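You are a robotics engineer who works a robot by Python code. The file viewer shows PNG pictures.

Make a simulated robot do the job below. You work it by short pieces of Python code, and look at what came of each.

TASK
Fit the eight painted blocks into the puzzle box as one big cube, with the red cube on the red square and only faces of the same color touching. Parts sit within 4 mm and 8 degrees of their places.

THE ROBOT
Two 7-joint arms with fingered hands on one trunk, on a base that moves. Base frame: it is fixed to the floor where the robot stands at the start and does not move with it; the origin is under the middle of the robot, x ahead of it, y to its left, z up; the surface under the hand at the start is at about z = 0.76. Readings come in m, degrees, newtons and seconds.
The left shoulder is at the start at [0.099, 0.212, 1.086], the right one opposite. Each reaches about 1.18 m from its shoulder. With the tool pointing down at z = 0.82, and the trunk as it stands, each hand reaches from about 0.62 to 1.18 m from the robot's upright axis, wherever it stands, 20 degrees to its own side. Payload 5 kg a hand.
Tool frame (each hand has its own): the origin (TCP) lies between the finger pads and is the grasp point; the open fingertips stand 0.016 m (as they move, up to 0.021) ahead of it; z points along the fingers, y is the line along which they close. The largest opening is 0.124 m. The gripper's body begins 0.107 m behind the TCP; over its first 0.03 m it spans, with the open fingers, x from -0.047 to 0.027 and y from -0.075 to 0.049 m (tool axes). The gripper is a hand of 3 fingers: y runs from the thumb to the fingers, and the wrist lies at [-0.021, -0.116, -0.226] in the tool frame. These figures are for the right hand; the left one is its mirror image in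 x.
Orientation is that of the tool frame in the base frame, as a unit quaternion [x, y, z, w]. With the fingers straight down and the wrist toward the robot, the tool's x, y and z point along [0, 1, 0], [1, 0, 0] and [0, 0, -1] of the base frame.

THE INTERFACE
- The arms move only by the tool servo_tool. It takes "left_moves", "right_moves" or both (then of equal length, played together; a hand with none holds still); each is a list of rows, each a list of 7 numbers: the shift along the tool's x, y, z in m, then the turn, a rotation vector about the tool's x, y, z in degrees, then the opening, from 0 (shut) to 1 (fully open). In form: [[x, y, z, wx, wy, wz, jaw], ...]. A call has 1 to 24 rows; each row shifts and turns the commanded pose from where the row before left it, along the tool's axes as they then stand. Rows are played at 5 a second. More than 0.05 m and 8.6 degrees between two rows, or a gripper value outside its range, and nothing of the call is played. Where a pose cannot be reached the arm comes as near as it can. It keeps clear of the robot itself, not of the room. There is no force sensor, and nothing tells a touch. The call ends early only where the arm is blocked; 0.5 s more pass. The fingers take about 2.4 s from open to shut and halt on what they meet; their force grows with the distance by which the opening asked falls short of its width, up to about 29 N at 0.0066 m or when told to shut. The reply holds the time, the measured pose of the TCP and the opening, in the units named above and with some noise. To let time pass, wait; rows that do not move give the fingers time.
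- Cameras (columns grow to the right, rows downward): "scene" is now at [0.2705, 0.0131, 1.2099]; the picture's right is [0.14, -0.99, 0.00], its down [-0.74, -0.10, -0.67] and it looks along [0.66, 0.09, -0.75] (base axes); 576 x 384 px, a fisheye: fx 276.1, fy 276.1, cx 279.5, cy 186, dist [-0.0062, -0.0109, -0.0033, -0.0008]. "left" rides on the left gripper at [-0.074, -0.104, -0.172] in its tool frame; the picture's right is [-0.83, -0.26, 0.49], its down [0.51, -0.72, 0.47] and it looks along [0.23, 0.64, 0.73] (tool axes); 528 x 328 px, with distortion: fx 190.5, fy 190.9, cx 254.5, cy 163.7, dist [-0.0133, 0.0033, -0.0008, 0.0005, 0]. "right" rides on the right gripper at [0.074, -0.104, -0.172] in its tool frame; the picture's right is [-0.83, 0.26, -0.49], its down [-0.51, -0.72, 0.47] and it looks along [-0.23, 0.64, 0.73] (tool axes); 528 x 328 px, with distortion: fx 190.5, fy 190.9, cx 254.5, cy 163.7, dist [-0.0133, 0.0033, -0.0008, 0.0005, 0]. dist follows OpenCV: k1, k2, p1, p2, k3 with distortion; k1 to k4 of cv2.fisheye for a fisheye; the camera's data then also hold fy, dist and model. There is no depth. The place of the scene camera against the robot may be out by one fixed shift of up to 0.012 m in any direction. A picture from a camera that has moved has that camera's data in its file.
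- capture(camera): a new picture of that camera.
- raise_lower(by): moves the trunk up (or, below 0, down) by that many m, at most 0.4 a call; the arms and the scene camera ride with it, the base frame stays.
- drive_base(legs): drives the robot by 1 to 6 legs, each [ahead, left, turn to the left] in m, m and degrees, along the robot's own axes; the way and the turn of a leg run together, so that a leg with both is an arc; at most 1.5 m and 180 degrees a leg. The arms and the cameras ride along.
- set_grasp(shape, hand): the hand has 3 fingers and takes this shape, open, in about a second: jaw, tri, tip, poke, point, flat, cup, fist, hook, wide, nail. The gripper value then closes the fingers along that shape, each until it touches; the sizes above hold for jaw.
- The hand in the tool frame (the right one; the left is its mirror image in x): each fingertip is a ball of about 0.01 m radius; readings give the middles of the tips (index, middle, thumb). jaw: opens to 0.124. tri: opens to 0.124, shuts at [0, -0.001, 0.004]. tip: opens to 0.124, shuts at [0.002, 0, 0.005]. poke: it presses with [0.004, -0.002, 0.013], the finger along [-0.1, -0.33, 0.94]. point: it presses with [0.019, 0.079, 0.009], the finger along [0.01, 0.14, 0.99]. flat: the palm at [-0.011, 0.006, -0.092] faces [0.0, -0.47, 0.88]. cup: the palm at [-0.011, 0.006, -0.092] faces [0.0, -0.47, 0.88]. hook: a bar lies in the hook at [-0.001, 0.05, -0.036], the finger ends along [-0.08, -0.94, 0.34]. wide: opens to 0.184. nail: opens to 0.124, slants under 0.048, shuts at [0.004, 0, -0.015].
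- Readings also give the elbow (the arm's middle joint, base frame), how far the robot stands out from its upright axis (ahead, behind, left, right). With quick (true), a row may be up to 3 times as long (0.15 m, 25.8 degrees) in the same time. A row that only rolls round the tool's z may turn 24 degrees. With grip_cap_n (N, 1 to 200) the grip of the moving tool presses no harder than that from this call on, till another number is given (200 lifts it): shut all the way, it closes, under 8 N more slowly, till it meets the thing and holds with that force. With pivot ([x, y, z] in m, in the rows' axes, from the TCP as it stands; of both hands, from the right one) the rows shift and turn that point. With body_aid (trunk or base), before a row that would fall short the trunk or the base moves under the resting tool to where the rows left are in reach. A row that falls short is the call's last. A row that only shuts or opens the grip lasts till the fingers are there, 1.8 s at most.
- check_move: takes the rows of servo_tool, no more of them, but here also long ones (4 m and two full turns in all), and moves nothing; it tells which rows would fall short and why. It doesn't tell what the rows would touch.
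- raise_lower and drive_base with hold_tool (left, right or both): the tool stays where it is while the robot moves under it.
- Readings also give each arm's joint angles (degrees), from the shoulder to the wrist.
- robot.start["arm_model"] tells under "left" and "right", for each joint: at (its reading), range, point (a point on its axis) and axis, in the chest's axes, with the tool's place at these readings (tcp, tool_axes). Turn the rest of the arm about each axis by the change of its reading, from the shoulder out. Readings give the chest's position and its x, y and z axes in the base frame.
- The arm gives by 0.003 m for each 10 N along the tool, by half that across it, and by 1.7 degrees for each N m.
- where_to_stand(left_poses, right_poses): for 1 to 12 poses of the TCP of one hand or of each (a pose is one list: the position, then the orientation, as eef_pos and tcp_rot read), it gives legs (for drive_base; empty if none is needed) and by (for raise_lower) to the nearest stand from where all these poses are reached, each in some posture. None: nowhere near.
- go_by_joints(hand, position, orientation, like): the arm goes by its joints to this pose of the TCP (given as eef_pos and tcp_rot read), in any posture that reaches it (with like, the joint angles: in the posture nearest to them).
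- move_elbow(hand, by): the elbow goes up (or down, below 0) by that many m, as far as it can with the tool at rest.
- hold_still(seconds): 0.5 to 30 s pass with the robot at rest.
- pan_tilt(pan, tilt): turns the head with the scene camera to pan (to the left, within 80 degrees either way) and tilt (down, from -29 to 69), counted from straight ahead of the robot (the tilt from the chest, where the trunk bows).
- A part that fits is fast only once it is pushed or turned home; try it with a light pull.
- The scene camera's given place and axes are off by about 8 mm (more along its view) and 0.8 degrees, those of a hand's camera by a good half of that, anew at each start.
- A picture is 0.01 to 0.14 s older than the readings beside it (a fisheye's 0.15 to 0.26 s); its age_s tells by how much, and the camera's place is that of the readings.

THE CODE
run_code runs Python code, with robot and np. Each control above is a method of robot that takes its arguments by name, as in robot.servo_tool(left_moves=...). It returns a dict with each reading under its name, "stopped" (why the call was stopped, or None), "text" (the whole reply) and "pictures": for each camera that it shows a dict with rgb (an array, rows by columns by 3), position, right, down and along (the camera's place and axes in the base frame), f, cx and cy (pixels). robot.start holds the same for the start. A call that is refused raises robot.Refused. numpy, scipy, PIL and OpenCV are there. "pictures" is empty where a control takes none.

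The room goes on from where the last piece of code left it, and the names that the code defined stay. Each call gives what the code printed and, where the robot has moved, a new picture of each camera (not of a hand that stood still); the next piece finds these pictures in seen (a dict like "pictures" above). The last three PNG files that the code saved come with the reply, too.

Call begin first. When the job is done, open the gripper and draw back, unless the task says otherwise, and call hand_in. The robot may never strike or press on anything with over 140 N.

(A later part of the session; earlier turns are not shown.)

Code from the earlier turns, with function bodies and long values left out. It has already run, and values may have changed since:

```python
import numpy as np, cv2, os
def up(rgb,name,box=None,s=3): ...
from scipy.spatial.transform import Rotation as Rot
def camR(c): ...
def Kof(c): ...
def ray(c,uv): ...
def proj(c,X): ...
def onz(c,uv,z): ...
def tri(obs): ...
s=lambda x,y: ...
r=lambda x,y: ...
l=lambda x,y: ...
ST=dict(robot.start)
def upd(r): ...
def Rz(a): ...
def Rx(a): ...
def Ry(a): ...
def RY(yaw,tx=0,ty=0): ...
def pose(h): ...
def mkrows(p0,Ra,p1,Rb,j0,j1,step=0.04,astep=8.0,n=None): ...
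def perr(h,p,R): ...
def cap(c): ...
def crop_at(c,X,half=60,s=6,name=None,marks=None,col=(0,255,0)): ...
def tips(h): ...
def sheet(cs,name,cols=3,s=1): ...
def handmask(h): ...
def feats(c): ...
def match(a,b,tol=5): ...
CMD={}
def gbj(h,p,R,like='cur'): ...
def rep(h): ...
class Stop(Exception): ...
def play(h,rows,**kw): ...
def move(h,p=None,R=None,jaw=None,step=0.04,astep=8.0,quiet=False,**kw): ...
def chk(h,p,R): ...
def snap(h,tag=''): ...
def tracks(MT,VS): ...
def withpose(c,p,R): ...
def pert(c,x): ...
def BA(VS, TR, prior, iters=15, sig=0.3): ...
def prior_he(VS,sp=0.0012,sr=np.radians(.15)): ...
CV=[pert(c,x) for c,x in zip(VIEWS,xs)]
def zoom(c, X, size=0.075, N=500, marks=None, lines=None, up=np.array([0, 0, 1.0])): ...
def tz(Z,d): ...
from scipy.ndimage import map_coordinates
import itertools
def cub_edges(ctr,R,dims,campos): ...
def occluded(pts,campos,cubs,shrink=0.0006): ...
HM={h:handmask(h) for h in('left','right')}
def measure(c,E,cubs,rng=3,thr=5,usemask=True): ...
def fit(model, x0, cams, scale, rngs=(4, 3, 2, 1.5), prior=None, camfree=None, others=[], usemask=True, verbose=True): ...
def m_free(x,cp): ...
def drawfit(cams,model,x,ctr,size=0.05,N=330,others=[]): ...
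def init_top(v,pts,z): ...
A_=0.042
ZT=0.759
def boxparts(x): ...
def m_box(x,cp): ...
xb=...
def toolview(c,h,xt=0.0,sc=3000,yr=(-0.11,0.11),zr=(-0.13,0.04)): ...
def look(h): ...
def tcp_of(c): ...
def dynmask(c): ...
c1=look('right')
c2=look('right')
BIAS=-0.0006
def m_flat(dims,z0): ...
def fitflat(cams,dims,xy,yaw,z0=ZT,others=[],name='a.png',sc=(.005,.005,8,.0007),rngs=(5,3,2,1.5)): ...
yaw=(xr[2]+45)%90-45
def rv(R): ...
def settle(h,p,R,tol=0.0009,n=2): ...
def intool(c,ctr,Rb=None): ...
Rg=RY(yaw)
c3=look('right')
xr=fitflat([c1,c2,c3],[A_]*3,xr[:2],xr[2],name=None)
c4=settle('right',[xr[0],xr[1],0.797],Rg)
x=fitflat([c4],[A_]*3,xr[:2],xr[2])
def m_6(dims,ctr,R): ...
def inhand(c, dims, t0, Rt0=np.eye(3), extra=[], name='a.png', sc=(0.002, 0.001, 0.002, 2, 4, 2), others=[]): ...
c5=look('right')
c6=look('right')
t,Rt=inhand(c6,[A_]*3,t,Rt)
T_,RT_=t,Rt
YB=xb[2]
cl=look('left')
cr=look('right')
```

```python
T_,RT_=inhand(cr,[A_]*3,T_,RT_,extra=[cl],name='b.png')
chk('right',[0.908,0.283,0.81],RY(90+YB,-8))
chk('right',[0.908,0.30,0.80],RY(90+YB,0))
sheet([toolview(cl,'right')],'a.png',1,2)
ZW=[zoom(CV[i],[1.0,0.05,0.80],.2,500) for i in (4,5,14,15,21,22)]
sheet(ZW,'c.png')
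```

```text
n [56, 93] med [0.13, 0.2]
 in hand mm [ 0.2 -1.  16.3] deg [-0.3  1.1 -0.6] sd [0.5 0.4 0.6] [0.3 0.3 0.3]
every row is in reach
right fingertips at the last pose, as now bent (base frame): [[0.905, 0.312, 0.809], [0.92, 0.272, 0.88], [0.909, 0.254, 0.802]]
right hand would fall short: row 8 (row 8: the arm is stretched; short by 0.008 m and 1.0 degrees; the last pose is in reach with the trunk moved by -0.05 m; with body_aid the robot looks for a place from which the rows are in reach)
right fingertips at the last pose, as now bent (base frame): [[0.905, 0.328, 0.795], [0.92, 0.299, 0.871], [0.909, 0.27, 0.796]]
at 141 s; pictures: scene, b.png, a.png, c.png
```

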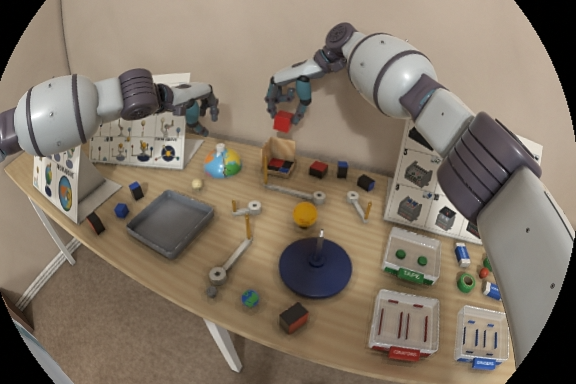

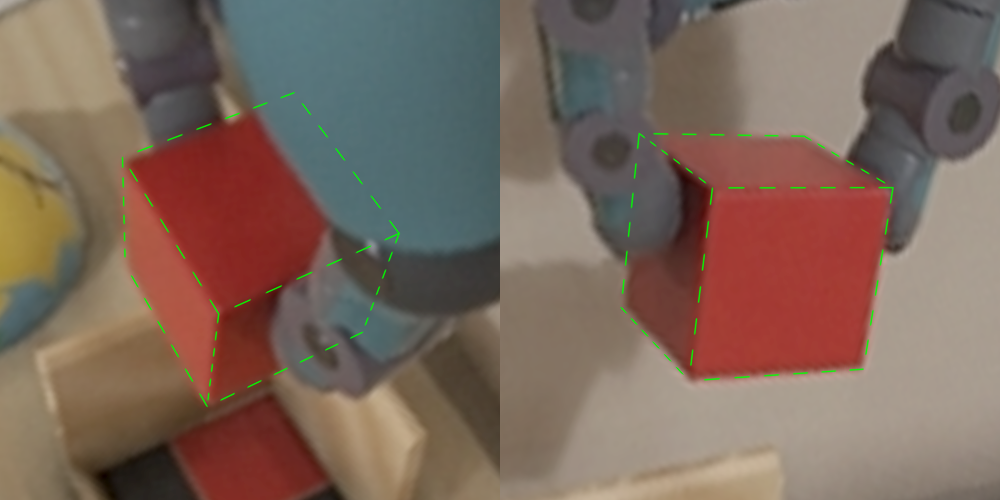

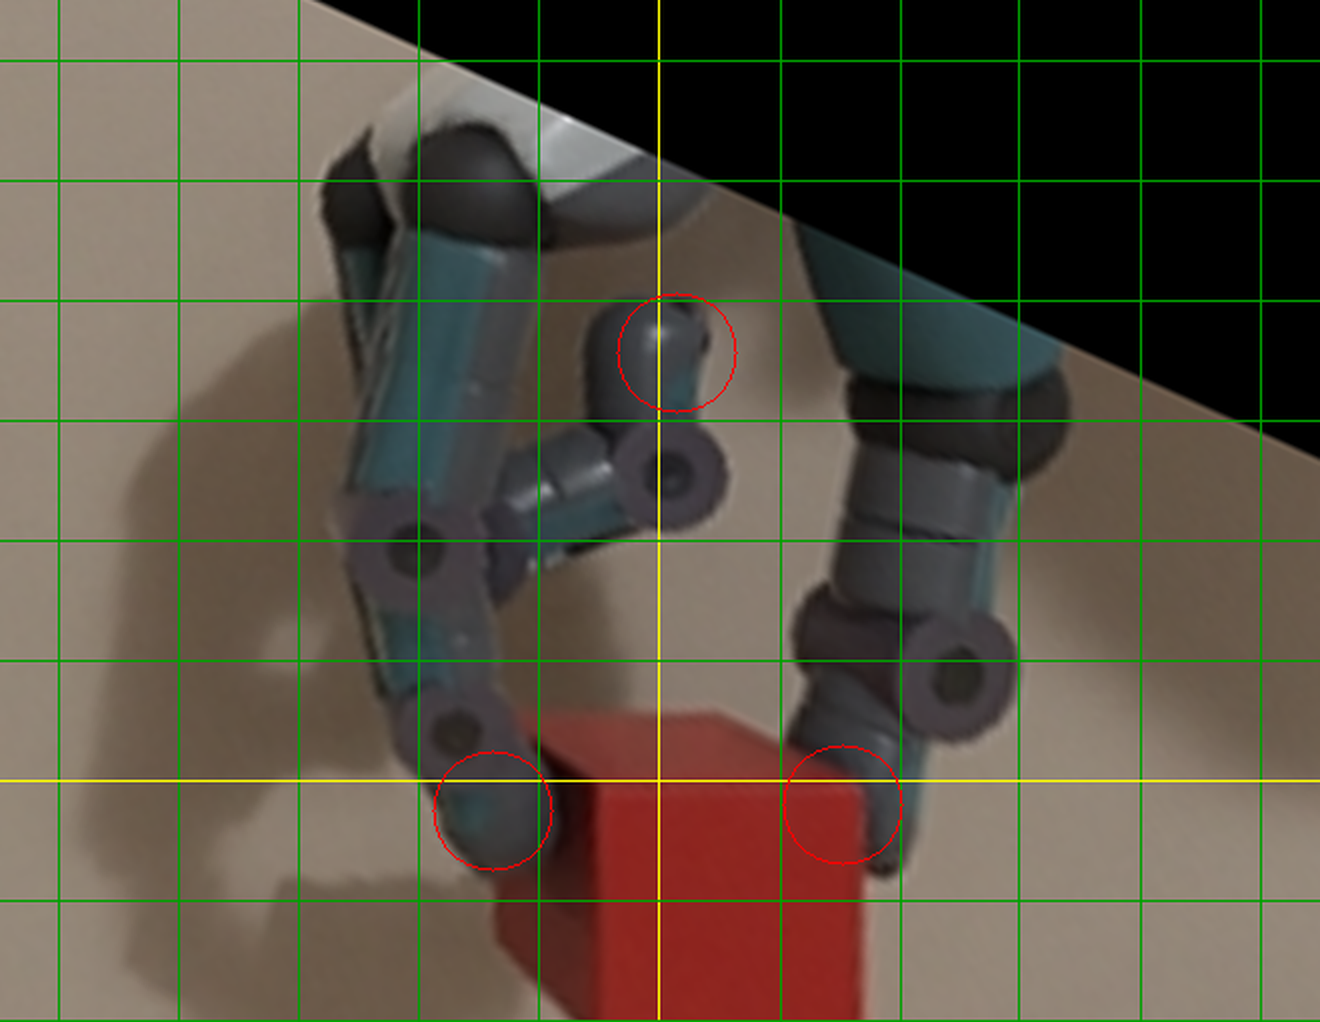

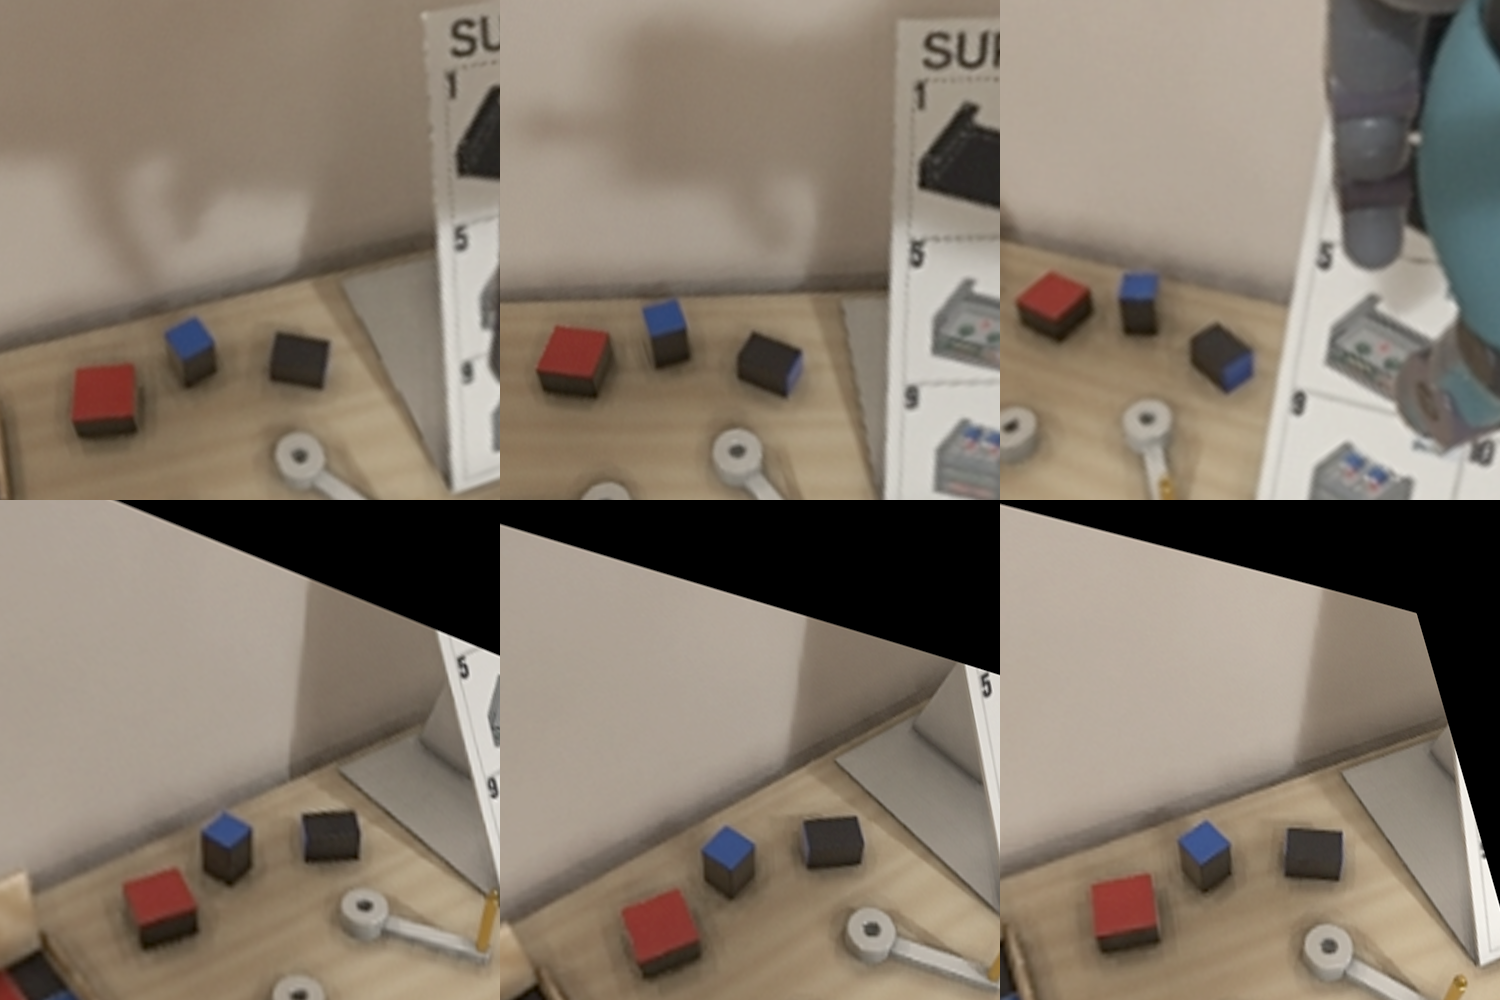

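```python
print('table back edge',onz(ZW[4],np.array([[20,410.],[330,250]]),ZT),onz(ZW[1],np.array([[10,300.],[330,294]]),ZT))
# shadow edge of the sheet on the wall, as a line seen from two places
def plane(v,a,b):
    n=np.cross(ray(v,np.array(a,float)),ray(v,np.array(b,float))); return n/np.linalg.norm(n),v['position']
for v,a in((ZW[3],(298,170)),(ZW[4],(298,180)),(ZW[5],(308,170))):
    n,o=plane(ZW[1],(322,170),(312,265)); d=ray(v,np.array(a,float)); print('wall pt',v['position']+d*((o-v['position'])@n)/(d@n))
print('sheet corner',tz(ZW,{0:(422,12),1:(398,20)}))
move('right',[0.86,0.27,0.97]); move('left',[0.76,0.46,0.98])
r_=upd(robot.drive_base(legs=[[0.03,0.22,0]],hold_tool='both')); print(r_['text'])
```

```text
table back edge [[ 0.9969  0.2541  0.759 ]
 [ 0.9911 -0.0304  0.759 ]] [[ 0.9919  0.248   0.759 ]
 [ 0.9872 -0.0159  0.759 ]]
wall pt [ 1.0114 -0.004   0.8503]
wall pt [ 1.0099 -0.0036  0.8401]
wall pt [ 1.0117 -0.0041  0.8557]
sheet corner (array([ 0.9416, -0.0259,  1.021 ]), np.float64(0.0))
right cmd [0.86 0.27 0.97] cmd-meas mm [ 0.4 -1.1  0.4] deg [-0.  -0.2 -0.1] w 0.0368 q [127   0 -76  50 113 -69 -46] elb [ 0.58 -0.18  1.1 ]
left cmd [0.76 0.46 0.98] cmd-meas mm [ 1.1  1.  -0.3] deg [-0.1  0.2  0.1] w 0.0298 q [-15  95  57 118  52 -44  50] elb [0.17 0.68 1.11]
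clock: 148.3
left_eef_pos: [0.7577, 0.4621, 0.9811]
left_tcp_rot: [0.691, 0.689, 0.154, 0.153]
left_width: 0.0298
left_shape: tip
left_fingertips: [[-0.0014, 0.0253, 0.005], [0.0135, -0.0042, -0.0569], [0.0004, -0.0273, 0.004]]
left_joint angles: [-22.3, 113.8, 62.0, 132.9, 37.4, -62.7, 83.6]
left_elbow: [0.3288, 0.8632, 1.1855]
right_eef_pos: [0.8589, 0.2755, 0.9685]
right_tcp_rot: [-0.024, 0.997, 0.07, -0.003]
right_width: 0.0368
right_shape: tip
right_fingertips: [[0.0005, 0.0277, 0.005], [-0.0121, -0.0029, -0.0711], [0.0009, -0.0306, 0.0041]]
right_joint angles: [123.3, 25.8, -73.4, 75.1, 114.9, -71.6, -46.0]
right_elbow: [0.5758, -0.1619, 1.0723]
trunk travel left (down, up): [-0.274, 0.289]
robot x, y, heading: [0.0274, 0.2244, -0.3]
stands out: [0.921, 0.297, 0.722, 0.481]
chest position: [0.1126, 0.2244, 1.0976]
chest axes: [[0.8068, -0.0001, -0.5908], [0.0001, 1.0, -0.0001], [0.5908, 0.0, 0.8068]]
head pan, tilt: [21.9, 37.9]
at 148 s; pictures: scene, right, left
```

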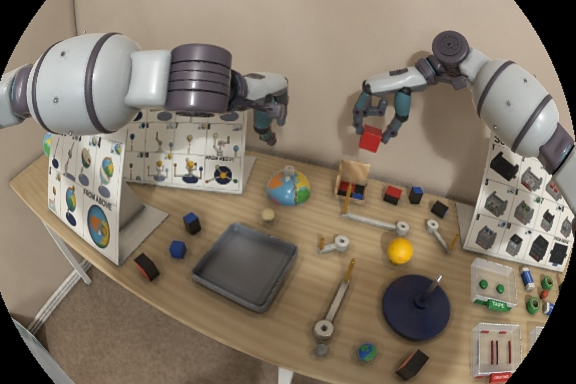

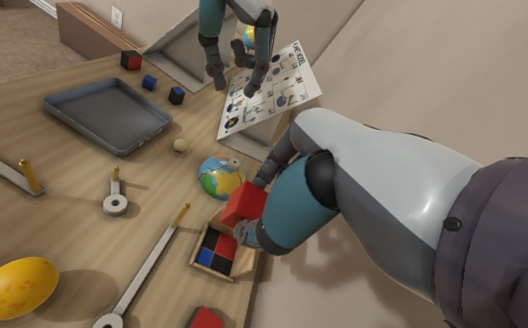

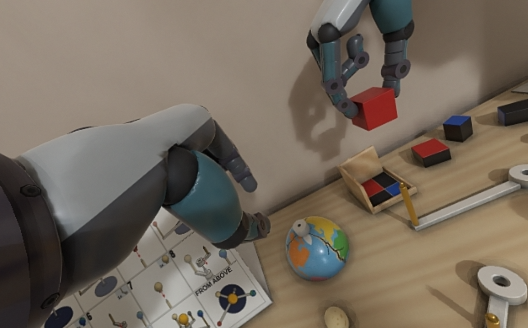

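```python
AM=robot.start['arm_model']
def fk(h,q=None):
    m=AM[h]; q=ST[h+'_joint angles'] if q is None else q
    pts=np.array(m['point']+[m['tcp']],float); ax=np.array(m['axis'],float); TA=np.array(m['tool_axes'],float).T
    for i in range(7):
        R=Rot.from_rotvec(ax[i]/np.linalg.norm(ax[i])*(q[i]-m['at'][i]),degrees=True).as_matrix()
        pts[i+1:]=(pts[i+1:]-pts[i])@R.T+pts[i]; ax[i+1:]=ax[i+1:]@R.T; TA=R@TA
    C=np.array(ST['chest axes'],float).T
    return pts@C.T+ST['chest position'],ax@C.T,C@TA
def rep(h):
    e,w=perr(h,*CMD[h]); pts,ax,_=fk(h)
    print(h,'cmd',CMD[h][0],'c-m',np.round(e*1000,1),np.round(w,1),'w',ST[h+'_width'],'q',np.round(ST[h+'_joint angles']).astype(int),'elb',np.round(pts[3],2),'wr',np.round(pts[5],3))
for h in('left','right'): 
    rep(h); print(fk(h)[0][5:],fk(h)[1][5:])
    CMD[h]=pose(h)
move('left',[0.8,0.46,0.92],RY(0,-25))
move('right',[0.89,0.283,0.90],RY(90+YB,-8))
cl=look('left'); cr=look('right')
def heldcub(h='right',c=None,dims=None):
    p,R=tcp_of(c); return (p+R@T_,R@RT_,np.array(dims))
def m_boxpose(xb):
    def m(x,cp): return m_box(np.r_[x[:4],xb[4:]],cp)
    return m
x,sd,cc=fit(m_boxpose(xb),xb[:4],[cl,cr],[.004,.004,2,.002],rngs=(4,3,2,1.5),camfree=(.0005,.07),others=[heldcub('right',cr,[A_+.004]*3)]); print(x,sd,xb[:4])
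sheet(drawfit(cc,m_boxpose(xb),x,[.895,.295,.795],.075,600),'a.png',2)
```

```text
left cmd [0.76 0.46 0.98] c-m [ 2.3 -2.1 -1.1] [-0.1  0.1  0.1] w 0.0298 q [-22 114  62 133  37 -63  84] elb [0.33 0.86 1.19] wr [0.558 0.486 1.137]
[[0.5576 0.4861 1.1371]
 [0.6062 0.4861 1.1114]
 [0.7583 0.4646 0.9823]] [[-0.464  -0.1092 -0.8791]
 [-0.8844  0.0012  0.4666]]
right cmd [0.86 0.27 0.97] c-m [ 1.1 -5.5  1.5] [-0.  -0.2 -0.1] w 0.0368 q [123  26 -73  75 115 -72 -46] elb [ 0.57 -0.16  1.07] wr [0.888 0.131 1.177]
[[0.8876 0.1311 1.1769]
 [0.8858 0.1699 1.1379]
 [0.8595 0.2758 0.9695]] [[ 0.7192 -0.4746 -0.5073]
 [-0.0332  0.7059 -0.7075]]
left cmd [0.8  0.46 0.92] c-m [-1.3 -2.1  0.8] [-0.1 -0.1  0.1] w 0.0298 q [-29 118  59 127  29 -59  89] elb [0.36 0.84 1.18] wr [0.601 0.484 1.075]
right cmd [0.89  0.283 0.9  ] c-m [-1.  -2.4  1.4] [-0.  -0.2 -0.1] w 0.0368 q [119  22 -74  68 113 -70 -52] elb [ 0.58 -0.14  1.04] wr [0.919 0.141 1.106]
 n [155, 190] med [0.24, 0.35]
[0.9287 0.3355 3.373  0.7696] [0.0005 0.0005 0.1539 0.0003] [0.9297 0.3354 2.7019 0.7691]
at 152 s; pictures: scene, right, left, a.png
```

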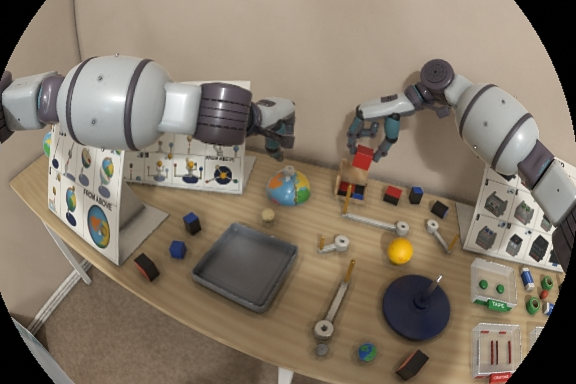

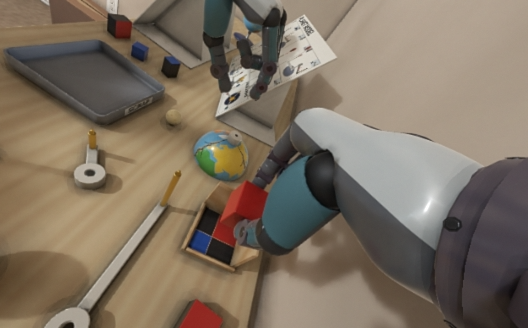

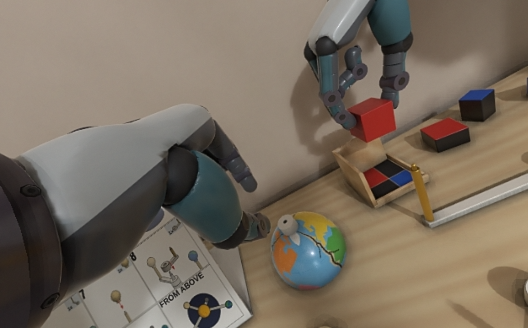

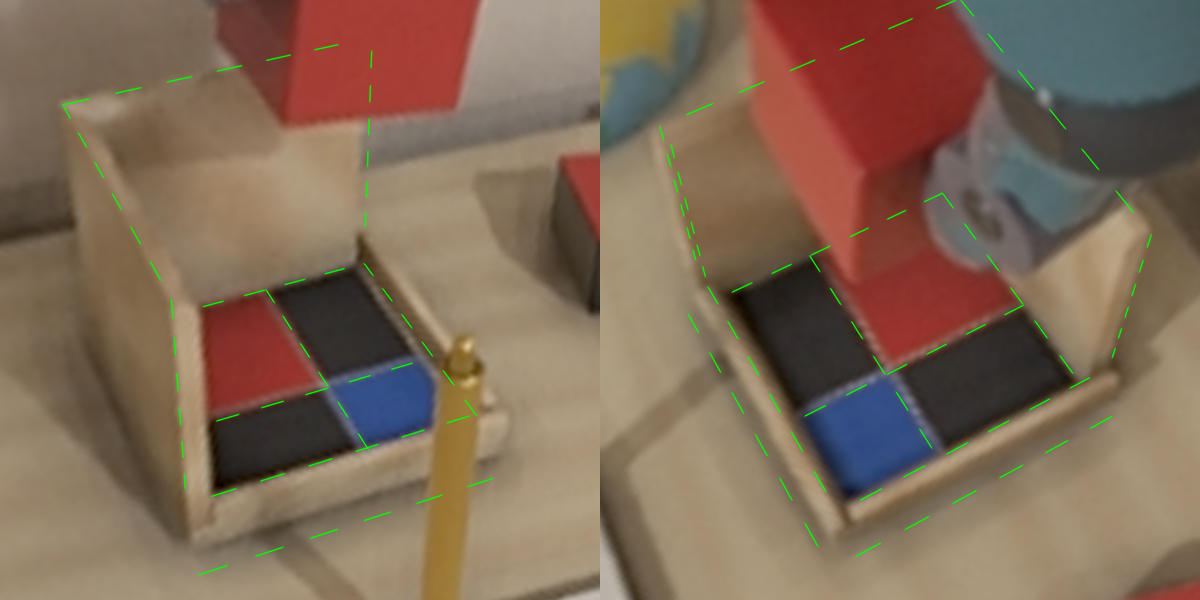

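```python
ZB2=[zoom(c,[.89,.292,.775],.06,800) for c in cc]
sheet(ZB2,'a.png',2)
Z0=[zoom(c,[.895,.295,.795],.075,600) for c in cc]
for k,d in {'cross':{0:(328,384),1:(290,368)},'rb back':{0:(268,291),1:(420,305)},'far right floor':{0:(357,262),1:(478,378)},'rim far top':{0:(362,235),1:(515,370)},'outer bot':{0:(503,455),1:(238,540)}}.items(): print(k,*tz(Z0,d))
```

```text
cross [0.8893 0.29   0.7703] 2.6
rb back [0.9301 0.2921 0.77  ] 0.9
far right floor [0.932  0.265  0.7718] 1.7
rim far top [0.94   0.2609 0.7751] 4.1
outer bot [0.8574 0.2552 0.7632] 4.7
at 152 s; pictures: a.png
```

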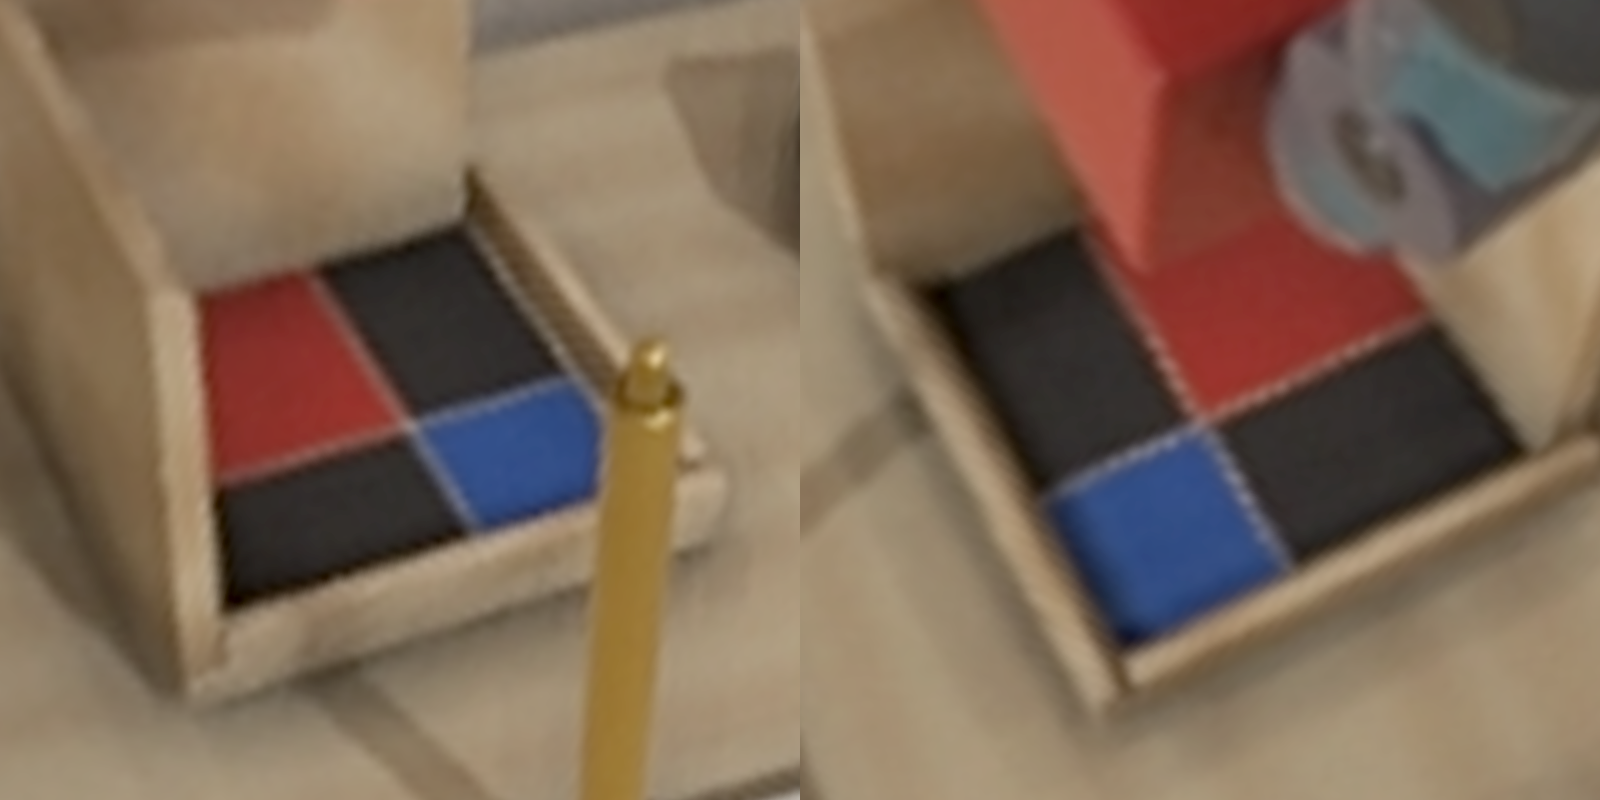

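```python
def m_box(x,cp):
    ox,oy,yaw,zf,W,Hw,t,hr,p,tr=x[:10]; p1,Lw=x[10:12]; o,R,cb=boxparts(x[:10]); g=0.0006
    L=[([-g,0,0],[-g,-p1,0]),([0,-g,0],[-p1,-g,0]),([-p+g,0,0],[-p+g,-p1,0]),([0,-p+g,0],[-p1,-p+g,0]),([-p-g,0,0],[-p-g,-p1,0]),([0,-p-g,0],[-p1,-p-g,0]),
       ([-W,0,hr],[-W,-W,hr]),([0,-W,hr],[-W,-W,hr]),
       ([t,t,Hw],[t,-Lw,Hw]),([t,t,Hw],[-Lw,t,Hw]),([t,-Lw,Hw],[t,-Lw,hr]),([-Lw,t,Hw],[-Lw,t,hr]),
       ([-Lw,0,Hw],[-Lw,0,hr]),([0,-Lw,Hw],[0,-Lw,hr]),([0,-p1,0],[-p1,-p1,0]),([-p1,0,0],[-p1,-p1,0])]
    q=R.T@(cp-o); vis=[True]*len(L)
    vis[2]=vis[3]=vis[4]=vis[5]=False
    vis[12]=q[1]>0.0; vis[13]=q[1]>-W+.01; vis[14]=q[1]>-W+.02; vis[10]=q[1]<-W-.01; vis[15]=q[0]>-W+.02; vis[11]=q[1]<-0.02
    L+= [([-p,0,0],[-p,-p1,0]),([0,-p,0],[-p1,-p,0])]; vis+=['ridge','ridge']
    return [(o+R@np.array(a),o+R@np.array(b),v) for (a,b),v in zip(L,vis)],cb
_measure=measure
def measure(c,E,cubs,rng=3,thr=5,usemask=True):
    out=_measure(c,[(a,b,v is not False and not isinstance(v,str) and bool(v)) for a,b,v in E],cubs,rng,thr,usemask)
    img=c['flt'][...,1]; ex=[]; ts=np.arange(-rng-1,rng+1.01,0.25); H,W=img.shape
    for k,(A,B,v) in enumerate(E):
        if not isinstance(v,str): continue
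        ua,ub=proj(c,np.array([A,B])); L=np.linalg.norm(ub-ua)
        if L<8 or L>400: continue
        n=int((L-4)/2); t=(2.5+(L-5)*(np.arange(n)+.5)/n)/L; pts=A+np.outer(t,B-A); u=proj(c,pts); tg=(ub-ua)/L; nr=np.array([-tg[1],tg[0]])
        ok=(u[:,0]>4)&(u[:,0]<W-5)&(u[:,1]>4)&(u[:,1]<H-5)&~occluded(pts,c['position'],cubs,shrink=0.0002); m=c.get('mask',HM[c['cam']])
        for i in np.where(ok)[0]:
            if not m[int(u[i,1]),int(u[i,0])]: continue
            g=u[i]+ts[:,None,None]*nr+np.array([-1,0,1])[None,:,None]*tg
            pr=map_coordinates(img,[g[...,1],g[...,0]],order=1).mean(1); rd=np.minimum(pr[6:-6]-pr[:-12],1e9)+pr[6:-6]-pr[12:]; tt=ts[6:-6]
            j=rd.argmax()
            if j==0 or j==len(rd)-1 or rd[j]<10 or pr[6+j]<=max(pr[j],pr[12+j]): continue
            dd=0.5*(rd[j-1]-rd[j+1])/(rd[j-1]-2*rd[j]+rd[j+1]-1e-9)
            ex.append((k,t[i],*(u[i]+(tt[j]+dd*.25)*nr),*nr,min(1.5,rd[j]/25)))
    return np.vstack([out,np.array(ex).reshape(-1,7)])
use=[CV[i] for i in (2,3,8,9,10,11,12,17,21,22)]+[cl,cr]
xb0=np.r_[.9295,.3352,2.9,.770,.0725,.0685,.006,.007,.043,.005,.071,.072]
xb,sd,cc=fit(m_box,xb0,use,[.002,.002,2,.002,.003,.003,.002,.003,.002,.0001,.002,.002],rngs=(2.5,2,1.5,1.5),camfree=(.0006,.07),others=[heldcub('right',cr,[A_+.004]*3)])
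print(dict(zip('ox oy yaw zf W Hw t hr p tr p1 Lw'.split(),np.round(xb,4).tolist())),sd)
sheet(drawfit([cc[i] for i in (4,6,10,11)],m_box,xb,[.895,.295,.795],.07,700),'a.png',2)
```

```text
n [64, 83, 94, 88, 94, 95, 69, 58, 70, 71, 146, 97] med [0.1, 0.1, 0.11, 0.11, 0.13, 0.11, 0.09, 0.11, 0.17, 0.15, 0.19, 0.13]
{'ox': 0.9298, 'oy': 0.335, 'yaw': 3.0005, 'zf': 0.7692, 'W': 0.0733, 'Hw': 0.0688, 't': 0.0062, 'hr': 0.0066, 'p': 0.0424, 'tr': 0.005, 'p1': 0.0695, 'Lw': 0.0717} [0.0005 0.0004 0.1102 0.0008 0.0002 0.0004 0.0002 0.0002 0.0001 0.0001 0.0003 0.0006]
at 152 s; pictures: a.png
```

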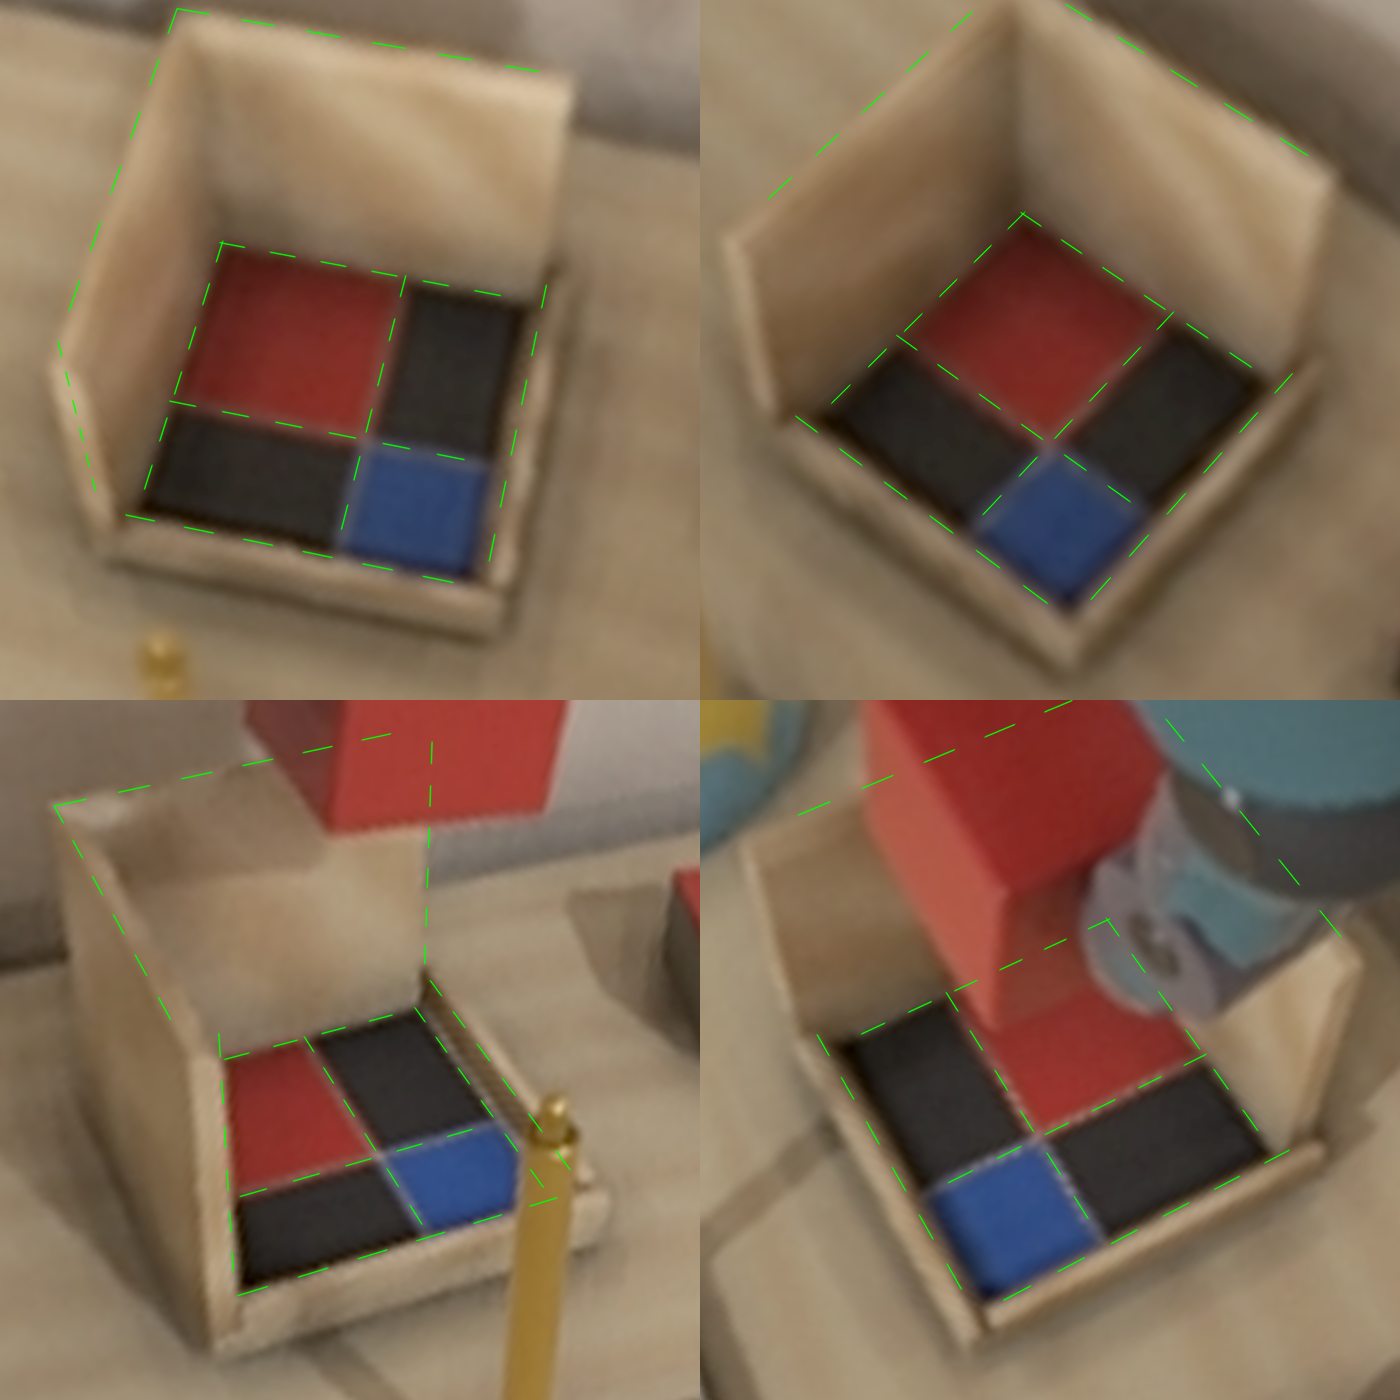

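```python
XB=xb.copy(); XB[3]=0.7695
def B2W(q): return np.array([XB[0],XB[1],XB[3]])+Rz(XB[2])@np.array(q,float)
def W2B(p): return Rz(XB[2]).T@(np.array(p)-np.array([XB[0],XB[1],XB[3]]))
PLACED={}   # name -> dict(c=centre in box frame, yaw, dims)
def placed_cubs():
    return [(B2W(b['c']),Rz(XB[2]+b['yaw']),np.array(b['dims'])) for b in PLACED.values()]
def survey(cams,held=None,free=(),boxsd=0.0004,name='a.png',fsd=(.003,.003,4),hand='right',rngs=(3,2,1.5),size=.065,tilt=False,draw=True):
    global XB,T_,RT_
    names=list(PLACED); x0=[0,0,0,0]; sc=[boxsd,boxsd,boxsd*600,.0002]
    for n in names:
        x0+=[0]*6; sc+=(list(fsd)+([.002,4,4] if tilt else [.0003,.01,.01])) if n in free else [.0003,.0003,.3,.0002,.01,.01]
    if held is not None:
        ch=[c for c in cams if c['cam']==hand][0]; pt,Rt=tcp_of(ch); x0+=[0]*6; sc+=[.001,.001,.001,1,2.5,1]
    XB0=XB.copy()
    def parts(x):
        xbb=XB0.copy(); xbb[:4]+=x[:4]; o=np.array([xbb[0],xbb[1],xbb[3]]); R=Rz(xbb[2]); cb=[]
        for i,n in enumerate(names):
            b=PLACED[n]; d=x[4+6*i:10+6*i]
            cb.append((o+R@(b['c']+np.array([d[0],d[1],d[3]])),R@Rz(b['yaw']+d[2])@Rot.from_rotvec([d[4],d[5],0],degrees=True).as_matrix(),np.array(b['dims'])+BIAS))
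        if held is not None:
            d=x[-6:]; cb.append((pt+Rt@(T_+d[:3]),Rt@RT_@Rot.from_rotvec(d[3:],degrees=True).as_matrix(),np.array(held)+BIAS))
        return xbb,cb
    def model(x,cp):
        xbb,cb=parts(x); E,cbs=m_box(xbb,cp)
        for q in cb: E=E+cub_edges(*q,cp)
        return E,cbs+cb
    oth=[]
    for c in cams:   # the other hand's fingers hide things, too
        if c['cam']==hand:
            p,R=tcp_of(c); t=c['tips']; fo=[]
            for a,dl in((t[0],[[0,0,0],[0,.007,-.015],[0,.011,-.03],[0,.014,-.045]]),(t[2],[[0,0,0],[0,-.01,-.018],[0,-.014,-.035],[0,-.017,-.05]])):
                fo+=[(p+R@(a+np.array(d)),.012) for d in dl]
            for c2 in cams:
                if c2['cam']!=hand and not c2.get('masked'):
                    c2['masked']=True; c2['mask']=c2['mask'].copy()
                    for q,r in fo:
                        u=proj(c2,q); cv2.circle(c2['mask'],(int(round(u[0])),int(round(u[1]))),int(c2['f']*r/((q-c2['position'])@c2['along'])*1.1+1),0,-1)
    peg=(np.array([.801,.298,.812]),np.eye(3),np.array([.011,.011,.098]))
    x,sd,cc=fit(model,x0,cams,sc,rngs=rngs,camfree=(.0006,.08),others=[peg])
    xbb,cb=parts(x); out={}
    print(' box shift',np.round(x[:2]*1e3,1),round(x[2],2))
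    o=np.array([xbb[0],xbb[1],xbb[3]]); R=Rz(xbb[2])
    if boxsd>0.001: XB=xbb.copy(); XB[3]=XB0[3]
    for i,n in enumerate(names):
        d=x[4+6*i:10+6*i]; b=PLACED[n]; cn=b['c']+np.array([d[0],d[1],0]); hd=np.array(b['dims'])/2
        if n in free:
            b['c']=cn; b['yaw']+=d[2]
            print(' ',n,'v',np.round((-cn[0]+np.array([-1,1])*hd[0])*1e3,1),'u',np.round((-cn[1]+np.array([-1,1])*hd[1])*1e3,1),'yaw',round(b['yaw'],1),'dz',round(d[3]*1e3,1),'tilt',np.round(d[4:],1),'sd',np.round(sd[4+6*i:6+6*i]*1e3,1),round(sd[6+6*i],1))
    if held is not None:
        ctr,Rb,_=cb[-1]; out['c']=R.T@(ctr-o); out['R']=R.T@Rb
        p,Rt2=tcp_of([c for c in cc if c['cam']==hand][0]); out['T']=Rt2.T@(ctr-p); out['RT']=Rt2.T@Rb
        cor=np.array([out['c']+out['R']@(np.array(s_)*np.array(held)/2) for s_ in itertools.product((-1,1),repeat=3)]); bot=cor[np.argsort(cor[:,2])[:4]]
        print('  held c',np.round(out['c']*1e3,1),'rot',np.round(rv(out['R']@RY(90).T),1),'bottom v',np.round(np.sort(-bot[:,0])*1e3,1),'u',np.round(np.sort(-bot[:,1])*1e3,1),'z',np.round(np.sort(bot[:,2])*1e3,1),'| T',np.round(out['T']*1e3,1),np.round(rv(out['RT']),1))
    if draw: sheet(drawfit(cc,model,x,B2W([-.035,-.035,.035]),size,700 if len(cc)<3 else 500),name,min(3,len(cc)))
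    out['cams']=cc
    return out
def hold_to(cb,Rb,h='right',**kw):
    # command the tool so that the held block gets this pose in the box frame
    R=Rz(XB[2])@Rb@RT_.T; move(h,B2W(cb)-R@T_+COR,R,**kw)
def correct(o,cb,Rb,h='right',gain=1.0,**kw):
    e=Rz(XB[2])@(np.array(cb)-o['c']); dR=Rz(XB[2])@Rb@o['R'].T@Rz(XB[2]).T
    p,R=CMD[h]; ctr=p+R@T_; R2=dR@R
    move(h,ctr+gain*e-R2@T_,R2,**kw)
COR=np.zeros(3)
RB=RY(90,-8); cred=np.array([-.023,-.0526,.0237])
hold_to(cred+[-.004,0,.085],RB,step=.02)
hold_to(cred+[-.004,0,.035],RB,step=.01)
o=survey([look('left'),look('right')],[A_]*3)
```

```text
right cmd [0.9056 0.2799 0.8945] c-m [-0.5 -0.8  1.8] [-0.2  0.1 -0.1] w 0.0368 q [119  22 -74  66 113 -70 -54] elb [ 0.58 -0.13  1.04] wr [0.93  0.137 1.101]
right cmd [0.9056 0.2799 0.8445] c-m [-1.8 -0.2  2.5] [-0.1  0.2 -0.2] w 0.0368 q [116  22 -75  66 112 -68 -56] elb [ 0.58 -0.13  1.01] wr [0.931 0.136 1.053]
 n [180, 158] med [0.18, 0.13]
 box shift [ 0.  -0.2] 0.06
  held c [-25.2 -51.8  58.5] rot [7.9 0.3 0.5] bottom v [ 4.2  4.5 46.2 46.5] u [27.9 28.3 69.5 69.9] z [34.7 34.9 40.5 40.7] | T [ 0.3 -1.8 15. ] [-0.   1.6 -0.9]
at 155 s; pictures: scene, right, a.png
```

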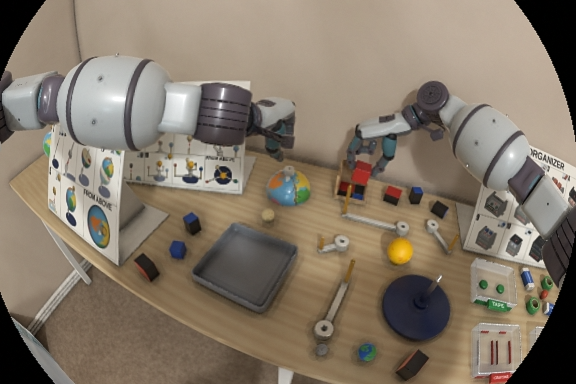

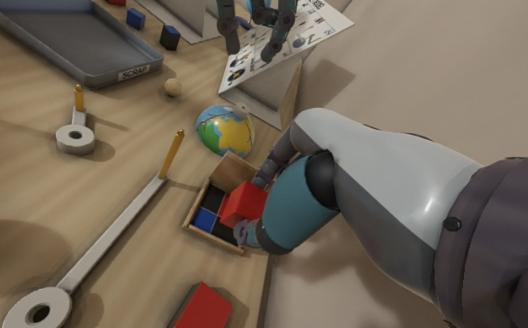

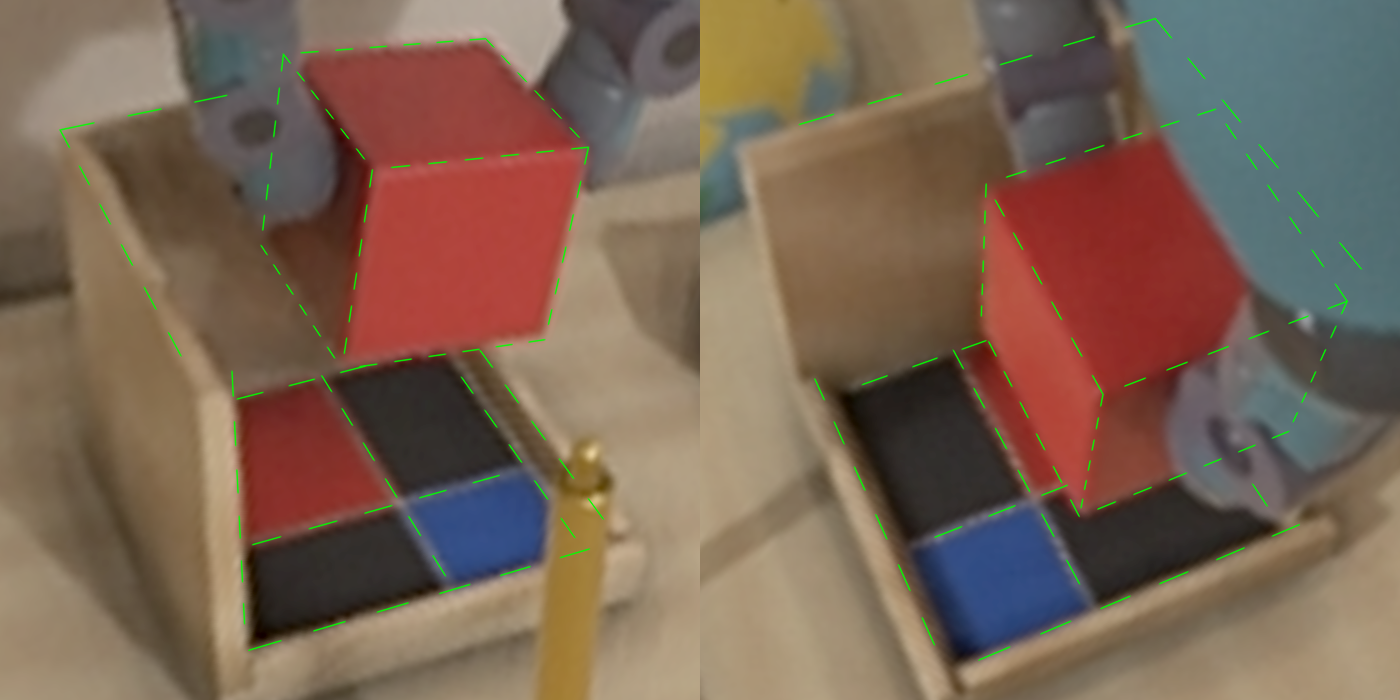

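```python
correct(o,cred+[0,0.001,.011],RB,step=.008)
o=survey([look('left'),look('right')],[A_]*3)
correct(o,cred+[0,0.001,.003],RB,step=.004)
o=survey([look('left'),look('right')],[A_]*3,name='b.png')
```

```text
right cmd [0.9077 0.2802 0.8207] c-m [-1.8  0.6  1. ] [ 0.1 -0.2 -0. ] w 0.0368 q [114  22 -75  65 111 -66 -57] elb [ 0.58 -0.13  1.  ] wr [0.932 0.135 1.029]
 n [160, 154] med [0.17, 0.12]
 box shift [ 0.3 -0.5] 0.12
  held c [-23.1 -51.9  34.9] rot [7.7 0.3 0.2] bottom v [ 2.1  2.2 44.1 44.2] u [28.2 28.3 69.8 70. ] z [11.2 11.4 16.8 17. ] | T [ 0.1 -1.6 15.2] [ 0.2  1.5 -1.2]
right cmd [0.9076 0.2804 0.8125] c-m [-1.5  0.7  0.4] [ 0.1  0.1 -0.1] w 0.0368 q [114  22 -76  65 111 -65 -58] elb [ 0.58 -0.13  1.  ] wr [0.93  0.135 1.02 ]
 n [147, 152] med [0.23, 0.19]
 box shift [ 0.3 -0.3] 0.12
  held c [-23.5 -51.6  27.4] rot [8.  0.9 0.4] bottom v [ 2.7  2.9 44.7 44.9] u [27.7 28.  69.3 69.6] z [3.4 4.  9.2 9.9] | T [ 0.6 -1.7 14.9] [ 0.   2.7 -1.3]
at 160 s; pictures: scene, right, a.png, b.png
```

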